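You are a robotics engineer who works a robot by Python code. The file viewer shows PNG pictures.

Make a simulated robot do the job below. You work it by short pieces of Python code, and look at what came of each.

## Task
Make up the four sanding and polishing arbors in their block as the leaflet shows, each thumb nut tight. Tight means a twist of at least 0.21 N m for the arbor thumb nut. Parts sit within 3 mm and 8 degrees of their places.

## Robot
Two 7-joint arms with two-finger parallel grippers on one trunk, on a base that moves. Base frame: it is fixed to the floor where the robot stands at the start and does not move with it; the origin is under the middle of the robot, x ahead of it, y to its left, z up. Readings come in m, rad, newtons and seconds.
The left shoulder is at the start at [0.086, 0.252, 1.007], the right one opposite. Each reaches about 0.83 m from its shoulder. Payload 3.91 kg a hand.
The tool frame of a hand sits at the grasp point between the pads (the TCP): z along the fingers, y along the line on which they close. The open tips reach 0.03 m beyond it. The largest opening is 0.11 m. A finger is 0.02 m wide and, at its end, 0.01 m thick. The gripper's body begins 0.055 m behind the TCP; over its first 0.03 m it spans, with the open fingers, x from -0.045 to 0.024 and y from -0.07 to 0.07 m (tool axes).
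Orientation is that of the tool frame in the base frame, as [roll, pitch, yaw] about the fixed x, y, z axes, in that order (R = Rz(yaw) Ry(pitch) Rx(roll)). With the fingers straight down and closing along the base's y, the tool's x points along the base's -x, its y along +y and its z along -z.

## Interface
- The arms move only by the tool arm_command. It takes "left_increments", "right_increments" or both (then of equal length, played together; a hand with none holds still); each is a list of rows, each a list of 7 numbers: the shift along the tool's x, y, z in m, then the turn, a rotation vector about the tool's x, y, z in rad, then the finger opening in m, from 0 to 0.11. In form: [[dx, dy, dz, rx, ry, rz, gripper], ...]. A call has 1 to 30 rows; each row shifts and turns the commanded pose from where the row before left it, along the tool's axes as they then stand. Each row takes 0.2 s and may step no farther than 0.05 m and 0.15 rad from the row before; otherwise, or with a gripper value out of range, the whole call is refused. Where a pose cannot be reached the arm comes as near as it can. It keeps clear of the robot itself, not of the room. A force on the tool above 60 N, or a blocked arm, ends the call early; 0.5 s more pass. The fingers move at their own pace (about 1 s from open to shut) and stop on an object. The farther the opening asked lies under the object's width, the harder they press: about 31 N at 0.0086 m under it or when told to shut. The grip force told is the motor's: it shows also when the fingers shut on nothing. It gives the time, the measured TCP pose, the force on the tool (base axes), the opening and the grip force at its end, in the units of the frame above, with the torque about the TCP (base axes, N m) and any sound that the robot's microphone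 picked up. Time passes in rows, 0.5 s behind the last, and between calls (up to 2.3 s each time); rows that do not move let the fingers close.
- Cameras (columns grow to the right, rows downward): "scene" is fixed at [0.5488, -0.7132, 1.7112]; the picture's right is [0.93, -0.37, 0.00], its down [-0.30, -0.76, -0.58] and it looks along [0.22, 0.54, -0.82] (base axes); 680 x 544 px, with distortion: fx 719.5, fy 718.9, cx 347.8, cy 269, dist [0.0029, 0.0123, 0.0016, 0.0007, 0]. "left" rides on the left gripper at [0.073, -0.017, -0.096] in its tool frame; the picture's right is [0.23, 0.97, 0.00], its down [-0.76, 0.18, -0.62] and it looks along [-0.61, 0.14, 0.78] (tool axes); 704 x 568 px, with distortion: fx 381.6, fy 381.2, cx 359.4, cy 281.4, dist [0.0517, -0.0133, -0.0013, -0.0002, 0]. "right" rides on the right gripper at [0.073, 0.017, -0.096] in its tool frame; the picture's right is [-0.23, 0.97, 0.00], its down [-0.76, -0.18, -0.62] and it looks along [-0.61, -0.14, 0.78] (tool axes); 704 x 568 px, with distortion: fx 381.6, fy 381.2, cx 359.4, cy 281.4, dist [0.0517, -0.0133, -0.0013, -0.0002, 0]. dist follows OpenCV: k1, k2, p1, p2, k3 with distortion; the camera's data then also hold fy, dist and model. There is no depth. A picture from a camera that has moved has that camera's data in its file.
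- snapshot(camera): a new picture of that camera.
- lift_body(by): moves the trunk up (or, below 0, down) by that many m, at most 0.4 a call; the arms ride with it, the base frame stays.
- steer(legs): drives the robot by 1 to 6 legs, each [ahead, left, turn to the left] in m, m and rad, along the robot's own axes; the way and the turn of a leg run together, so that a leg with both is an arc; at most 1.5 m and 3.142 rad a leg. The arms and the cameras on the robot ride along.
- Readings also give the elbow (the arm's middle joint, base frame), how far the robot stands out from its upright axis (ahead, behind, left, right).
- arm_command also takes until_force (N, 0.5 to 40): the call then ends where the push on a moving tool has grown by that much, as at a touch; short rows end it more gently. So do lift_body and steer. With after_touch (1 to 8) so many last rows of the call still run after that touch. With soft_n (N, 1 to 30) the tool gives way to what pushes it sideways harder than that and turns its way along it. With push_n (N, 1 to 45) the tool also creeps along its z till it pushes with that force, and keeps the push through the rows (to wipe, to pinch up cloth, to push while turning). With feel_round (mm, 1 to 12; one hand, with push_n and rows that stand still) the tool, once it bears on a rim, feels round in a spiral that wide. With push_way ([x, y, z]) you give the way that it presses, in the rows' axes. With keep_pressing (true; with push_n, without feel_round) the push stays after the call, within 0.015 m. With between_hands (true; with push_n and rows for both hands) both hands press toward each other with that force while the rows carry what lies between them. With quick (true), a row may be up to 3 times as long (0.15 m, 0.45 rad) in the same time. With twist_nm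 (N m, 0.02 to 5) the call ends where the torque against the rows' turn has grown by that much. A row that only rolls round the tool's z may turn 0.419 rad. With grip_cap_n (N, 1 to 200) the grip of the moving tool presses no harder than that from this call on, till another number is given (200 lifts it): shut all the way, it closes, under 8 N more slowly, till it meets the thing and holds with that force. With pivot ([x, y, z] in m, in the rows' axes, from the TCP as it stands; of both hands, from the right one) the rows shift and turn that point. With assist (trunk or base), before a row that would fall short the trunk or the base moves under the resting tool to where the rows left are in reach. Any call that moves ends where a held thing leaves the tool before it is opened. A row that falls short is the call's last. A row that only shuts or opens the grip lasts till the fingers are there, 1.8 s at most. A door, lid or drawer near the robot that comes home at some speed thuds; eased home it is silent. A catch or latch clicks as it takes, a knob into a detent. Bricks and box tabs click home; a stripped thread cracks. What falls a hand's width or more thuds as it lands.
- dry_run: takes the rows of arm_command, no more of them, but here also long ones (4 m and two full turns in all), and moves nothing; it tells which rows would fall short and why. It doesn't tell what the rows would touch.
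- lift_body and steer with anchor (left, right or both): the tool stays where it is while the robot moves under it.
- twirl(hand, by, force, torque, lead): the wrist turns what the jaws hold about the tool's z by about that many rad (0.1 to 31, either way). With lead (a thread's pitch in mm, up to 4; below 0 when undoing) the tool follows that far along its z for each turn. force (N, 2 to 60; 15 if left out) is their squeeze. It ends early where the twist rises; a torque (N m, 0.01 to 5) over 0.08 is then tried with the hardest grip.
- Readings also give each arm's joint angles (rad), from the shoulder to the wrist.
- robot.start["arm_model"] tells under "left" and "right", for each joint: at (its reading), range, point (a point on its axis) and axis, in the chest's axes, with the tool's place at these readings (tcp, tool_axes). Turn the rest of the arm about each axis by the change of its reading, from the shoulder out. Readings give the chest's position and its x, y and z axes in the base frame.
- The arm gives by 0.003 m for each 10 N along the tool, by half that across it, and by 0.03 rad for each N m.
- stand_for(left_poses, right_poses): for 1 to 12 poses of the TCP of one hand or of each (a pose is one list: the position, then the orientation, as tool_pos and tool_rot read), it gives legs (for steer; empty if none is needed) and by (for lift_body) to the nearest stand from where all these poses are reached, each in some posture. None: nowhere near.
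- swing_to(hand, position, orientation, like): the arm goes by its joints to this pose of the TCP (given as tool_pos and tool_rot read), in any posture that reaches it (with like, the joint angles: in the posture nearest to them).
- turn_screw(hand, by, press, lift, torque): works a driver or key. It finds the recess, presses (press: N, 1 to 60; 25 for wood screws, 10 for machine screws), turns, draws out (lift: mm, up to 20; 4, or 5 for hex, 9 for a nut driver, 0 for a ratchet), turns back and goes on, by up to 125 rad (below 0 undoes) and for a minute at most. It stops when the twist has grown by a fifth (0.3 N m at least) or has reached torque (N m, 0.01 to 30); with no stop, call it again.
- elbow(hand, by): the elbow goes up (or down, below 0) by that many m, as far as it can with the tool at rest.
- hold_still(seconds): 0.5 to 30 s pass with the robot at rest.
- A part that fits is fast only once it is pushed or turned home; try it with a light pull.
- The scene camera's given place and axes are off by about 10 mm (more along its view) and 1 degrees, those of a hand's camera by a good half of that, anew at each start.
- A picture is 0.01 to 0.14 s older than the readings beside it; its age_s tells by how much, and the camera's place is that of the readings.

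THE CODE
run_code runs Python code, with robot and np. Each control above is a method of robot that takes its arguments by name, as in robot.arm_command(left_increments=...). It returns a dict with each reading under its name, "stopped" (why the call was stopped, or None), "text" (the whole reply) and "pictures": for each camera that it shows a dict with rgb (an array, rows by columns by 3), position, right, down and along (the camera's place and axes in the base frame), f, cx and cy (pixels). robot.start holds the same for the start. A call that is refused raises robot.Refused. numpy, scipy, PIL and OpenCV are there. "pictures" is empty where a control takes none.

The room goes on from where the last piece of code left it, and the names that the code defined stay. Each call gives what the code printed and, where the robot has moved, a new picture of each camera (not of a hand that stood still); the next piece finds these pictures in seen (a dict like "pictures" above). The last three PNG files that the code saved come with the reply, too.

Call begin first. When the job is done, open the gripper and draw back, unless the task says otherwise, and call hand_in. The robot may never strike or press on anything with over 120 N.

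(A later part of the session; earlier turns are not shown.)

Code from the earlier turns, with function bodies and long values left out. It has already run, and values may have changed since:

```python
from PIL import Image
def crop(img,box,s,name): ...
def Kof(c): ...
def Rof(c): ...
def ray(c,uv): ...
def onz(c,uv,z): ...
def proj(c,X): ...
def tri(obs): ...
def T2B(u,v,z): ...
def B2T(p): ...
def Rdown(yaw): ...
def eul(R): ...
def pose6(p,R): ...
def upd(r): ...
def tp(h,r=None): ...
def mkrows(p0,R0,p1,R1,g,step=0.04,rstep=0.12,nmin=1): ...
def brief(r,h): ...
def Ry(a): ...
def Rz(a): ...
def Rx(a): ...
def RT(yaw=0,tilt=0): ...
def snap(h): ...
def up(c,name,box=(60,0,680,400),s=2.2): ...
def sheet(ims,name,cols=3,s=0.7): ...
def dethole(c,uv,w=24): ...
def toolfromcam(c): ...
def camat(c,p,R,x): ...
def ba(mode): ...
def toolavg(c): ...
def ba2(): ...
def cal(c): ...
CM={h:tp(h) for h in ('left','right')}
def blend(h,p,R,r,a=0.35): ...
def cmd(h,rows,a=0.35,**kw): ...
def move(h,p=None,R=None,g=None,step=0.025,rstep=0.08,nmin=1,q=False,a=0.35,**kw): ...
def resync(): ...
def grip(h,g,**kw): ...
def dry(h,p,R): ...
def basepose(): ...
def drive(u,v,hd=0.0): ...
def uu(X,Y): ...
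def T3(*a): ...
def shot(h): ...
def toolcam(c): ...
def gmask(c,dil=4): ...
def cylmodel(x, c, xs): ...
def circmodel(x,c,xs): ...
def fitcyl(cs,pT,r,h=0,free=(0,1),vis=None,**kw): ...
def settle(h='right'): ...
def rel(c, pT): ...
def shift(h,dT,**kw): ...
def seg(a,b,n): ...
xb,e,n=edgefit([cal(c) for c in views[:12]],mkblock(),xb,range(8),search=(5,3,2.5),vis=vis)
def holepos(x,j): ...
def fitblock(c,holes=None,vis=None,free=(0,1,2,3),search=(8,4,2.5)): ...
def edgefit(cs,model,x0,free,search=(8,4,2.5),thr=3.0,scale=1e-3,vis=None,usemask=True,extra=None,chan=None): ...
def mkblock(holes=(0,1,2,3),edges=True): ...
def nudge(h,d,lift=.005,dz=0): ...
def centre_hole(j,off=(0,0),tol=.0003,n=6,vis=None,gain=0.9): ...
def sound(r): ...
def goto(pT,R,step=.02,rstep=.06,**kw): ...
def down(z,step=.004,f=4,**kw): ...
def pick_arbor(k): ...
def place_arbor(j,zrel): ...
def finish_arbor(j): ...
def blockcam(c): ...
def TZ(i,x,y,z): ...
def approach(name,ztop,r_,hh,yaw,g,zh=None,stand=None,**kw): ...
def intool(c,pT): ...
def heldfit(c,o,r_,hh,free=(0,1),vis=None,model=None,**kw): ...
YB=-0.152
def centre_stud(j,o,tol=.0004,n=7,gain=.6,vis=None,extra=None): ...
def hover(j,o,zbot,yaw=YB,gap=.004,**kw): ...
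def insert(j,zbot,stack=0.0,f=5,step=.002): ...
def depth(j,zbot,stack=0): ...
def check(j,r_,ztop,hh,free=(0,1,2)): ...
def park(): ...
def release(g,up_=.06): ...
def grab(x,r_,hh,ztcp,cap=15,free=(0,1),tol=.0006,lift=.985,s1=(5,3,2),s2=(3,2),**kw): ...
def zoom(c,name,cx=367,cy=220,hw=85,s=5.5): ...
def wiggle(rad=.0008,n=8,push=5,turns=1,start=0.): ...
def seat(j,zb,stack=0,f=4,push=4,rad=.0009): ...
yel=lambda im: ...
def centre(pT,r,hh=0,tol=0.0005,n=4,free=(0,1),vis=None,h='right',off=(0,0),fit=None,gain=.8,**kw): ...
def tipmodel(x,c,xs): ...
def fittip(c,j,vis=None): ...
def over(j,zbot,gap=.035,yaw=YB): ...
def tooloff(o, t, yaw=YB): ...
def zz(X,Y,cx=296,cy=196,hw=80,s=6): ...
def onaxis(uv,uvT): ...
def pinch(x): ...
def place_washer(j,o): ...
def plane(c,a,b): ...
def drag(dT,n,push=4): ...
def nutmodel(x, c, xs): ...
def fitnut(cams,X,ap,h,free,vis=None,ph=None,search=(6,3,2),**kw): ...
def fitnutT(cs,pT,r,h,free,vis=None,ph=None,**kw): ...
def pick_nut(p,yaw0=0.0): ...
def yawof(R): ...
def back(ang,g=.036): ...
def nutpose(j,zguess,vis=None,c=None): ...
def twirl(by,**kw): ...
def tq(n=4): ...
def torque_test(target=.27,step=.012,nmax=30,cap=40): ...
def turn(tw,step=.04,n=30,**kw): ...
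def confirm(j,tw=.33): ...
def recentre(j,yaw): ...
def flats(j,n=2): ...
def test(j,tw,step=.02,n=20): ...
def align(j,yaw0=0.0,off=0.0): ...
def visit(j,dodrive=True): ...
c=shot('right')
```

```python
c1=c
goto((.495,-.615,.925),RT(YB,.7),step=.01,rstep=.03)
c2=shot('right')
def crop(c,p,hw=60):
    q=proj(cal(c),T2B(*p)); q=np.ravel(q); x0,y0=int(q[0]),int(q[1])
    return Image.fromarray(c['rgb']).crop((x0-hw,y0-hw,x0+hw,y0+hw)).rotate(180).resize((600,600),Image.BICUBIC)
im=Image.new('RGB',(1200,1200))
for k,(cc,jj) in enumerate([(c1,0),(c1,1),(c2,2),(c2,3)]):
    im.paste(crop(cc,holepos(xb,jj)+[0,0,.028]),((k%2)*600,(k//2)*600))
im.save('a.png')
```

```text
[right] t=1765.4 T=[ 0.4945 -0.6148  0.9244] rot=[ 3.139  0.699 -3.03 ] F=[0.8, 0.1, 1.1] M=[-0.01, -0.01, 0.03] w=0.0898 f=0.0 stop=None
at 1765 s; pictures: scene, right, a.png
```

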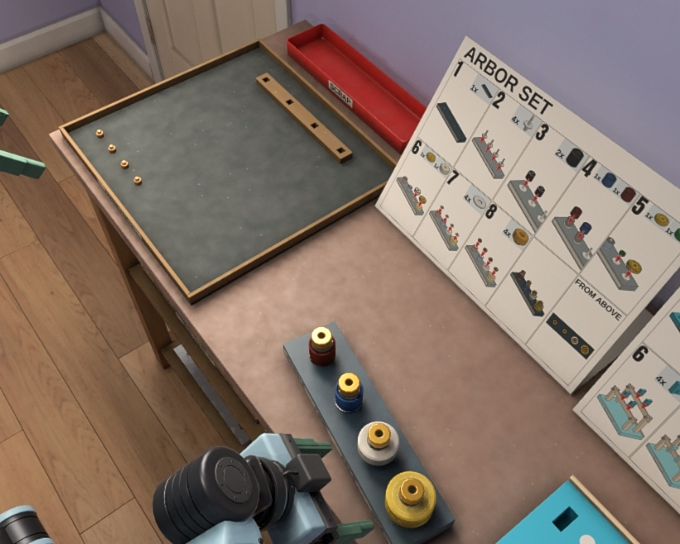

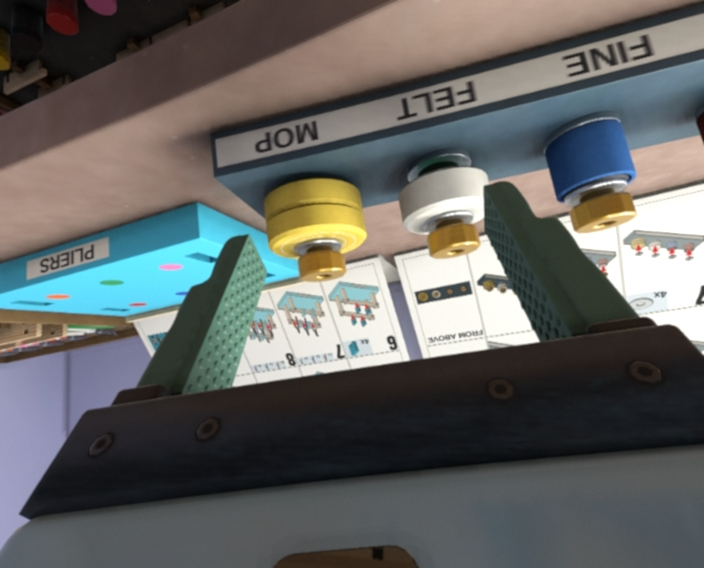

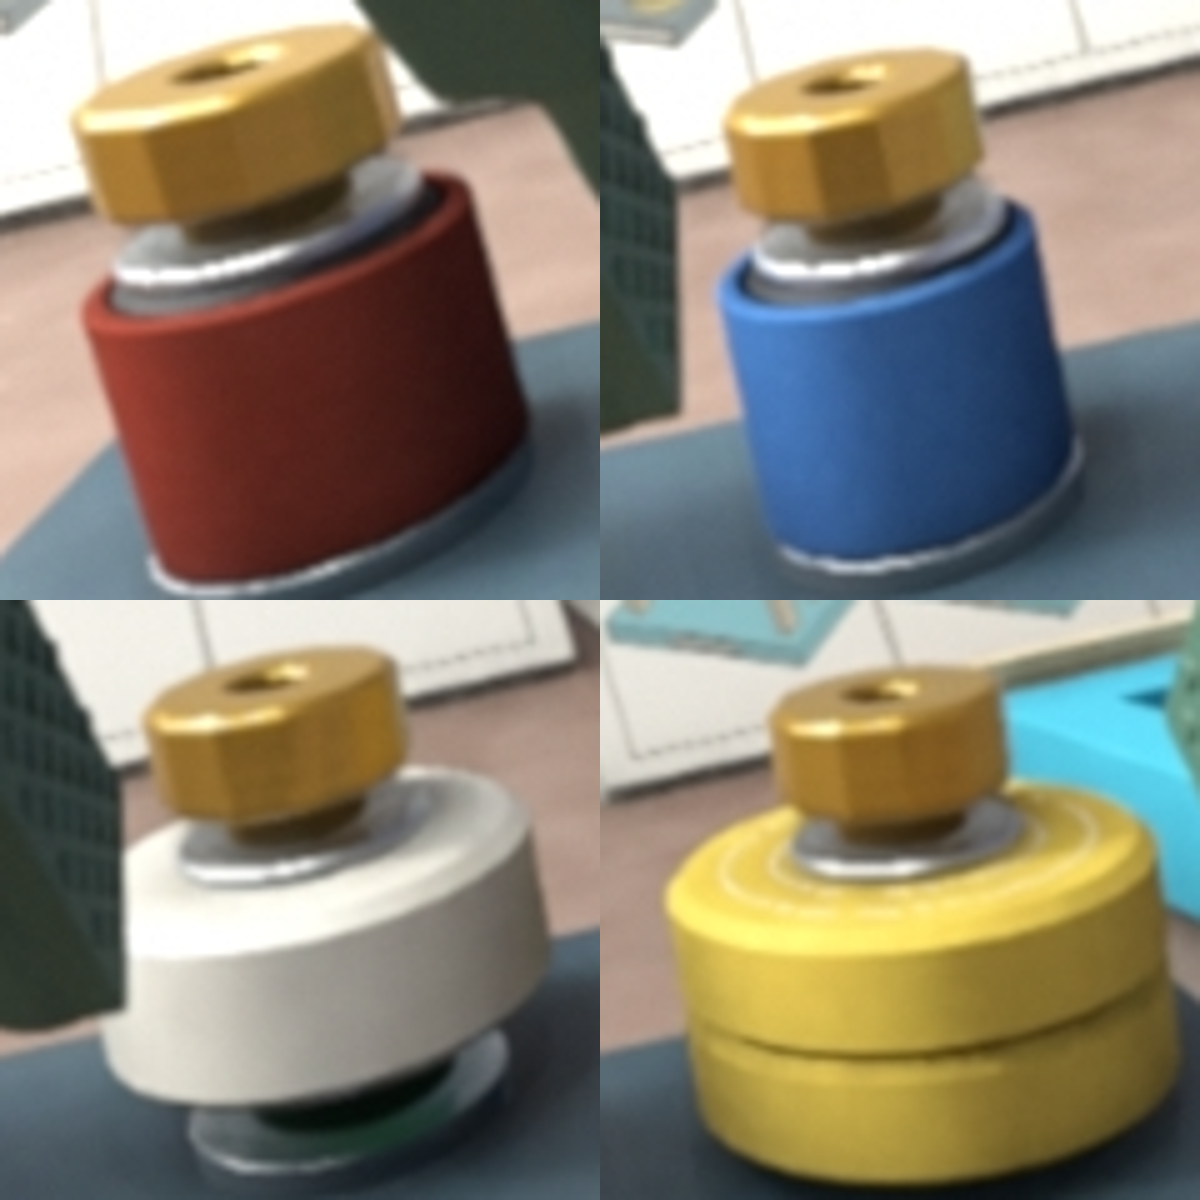

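```python
goto((.47,-.60,1.02),RT(YB,.6),g=.11,step=.012,rstep=.03,q=True)
drive(-.14,-.35)
r=upd(robot.hold_still(seconds=3)); brief(r,'right'); brief(r,'left'); sound(r)
s=robot.snapshot(camera='scene')['pictures']['scene']['rgb']; s0=robot.start['pictures']['scene']['rgb']
Image.fromarray(np.hstack([s0,s])).save('a.png')
```

```text
base (array([-0.1352, -0.3493]), 0.273) None
[right] t=1772.3 T=[ 0.3547 -0.6001  1.0197] rot=[ 3.139  0.603 -3.031] F=[-0.2, -0.4, 0.0] M=[0.02, -0.01, 0.0] w=0.1098 f=0.0 stop=None
[left] t=1772.3 T=[ 0.2796 -0.0439  1.0666] rot=[-3.136  0.705 -2.861] F=[0.2, -0.7, 0.5] M=[-0.01, 0.0, 0.01] w=0.1101 f=0.1 stop=None
at 1772 s; pictures: scene, right, left, a.png
```

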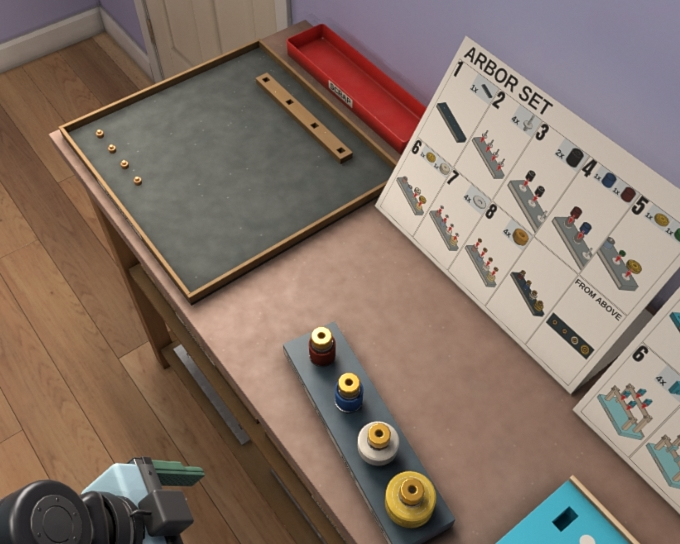

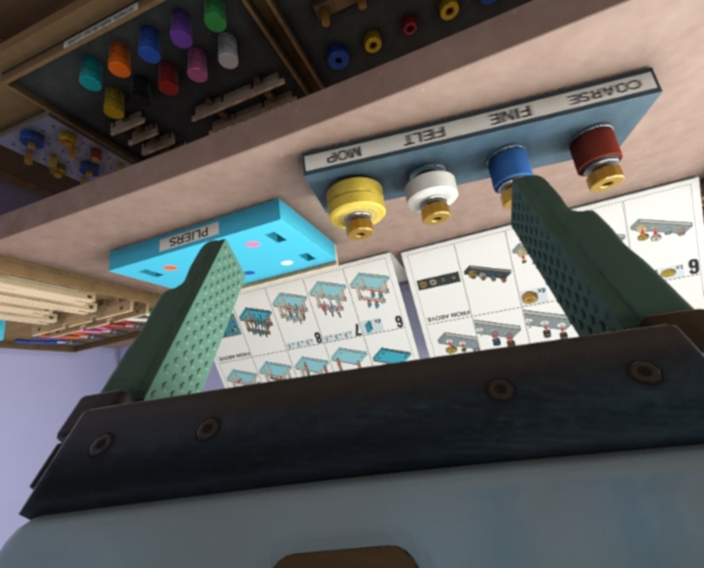

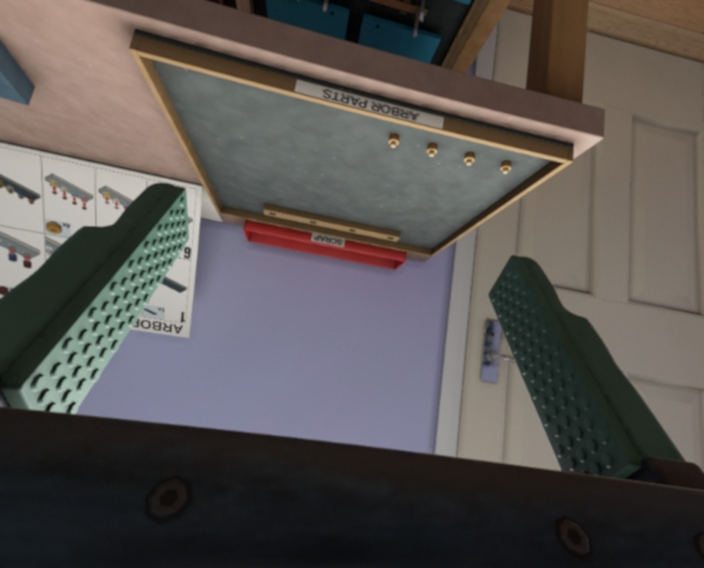

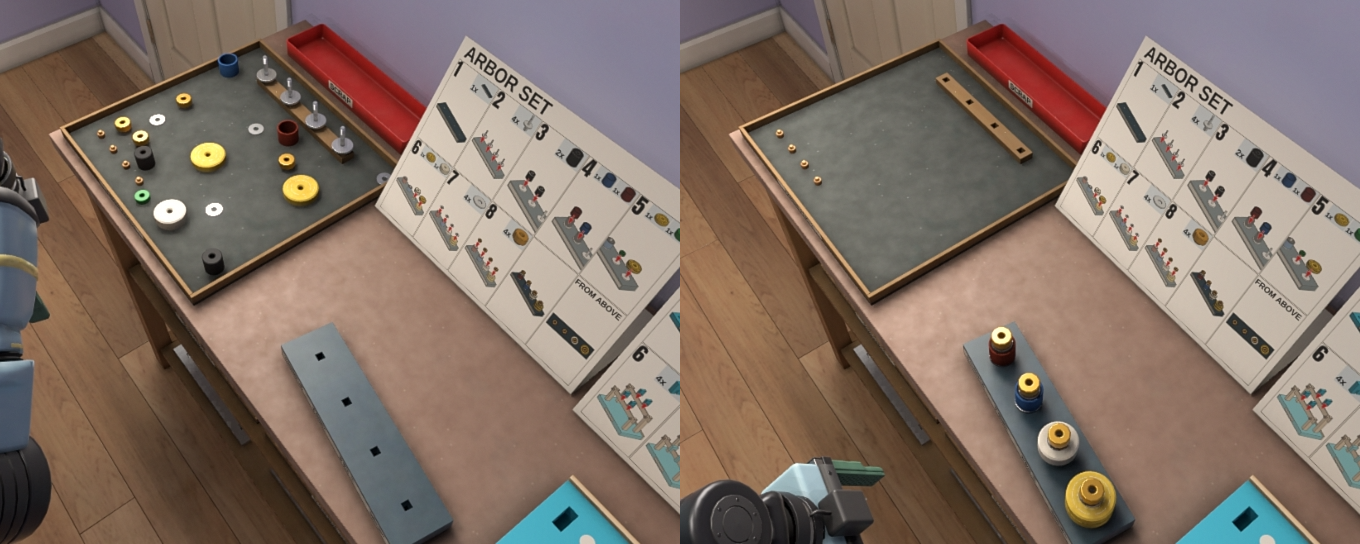

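Request:
hand_in()

```text
Handed in.
```

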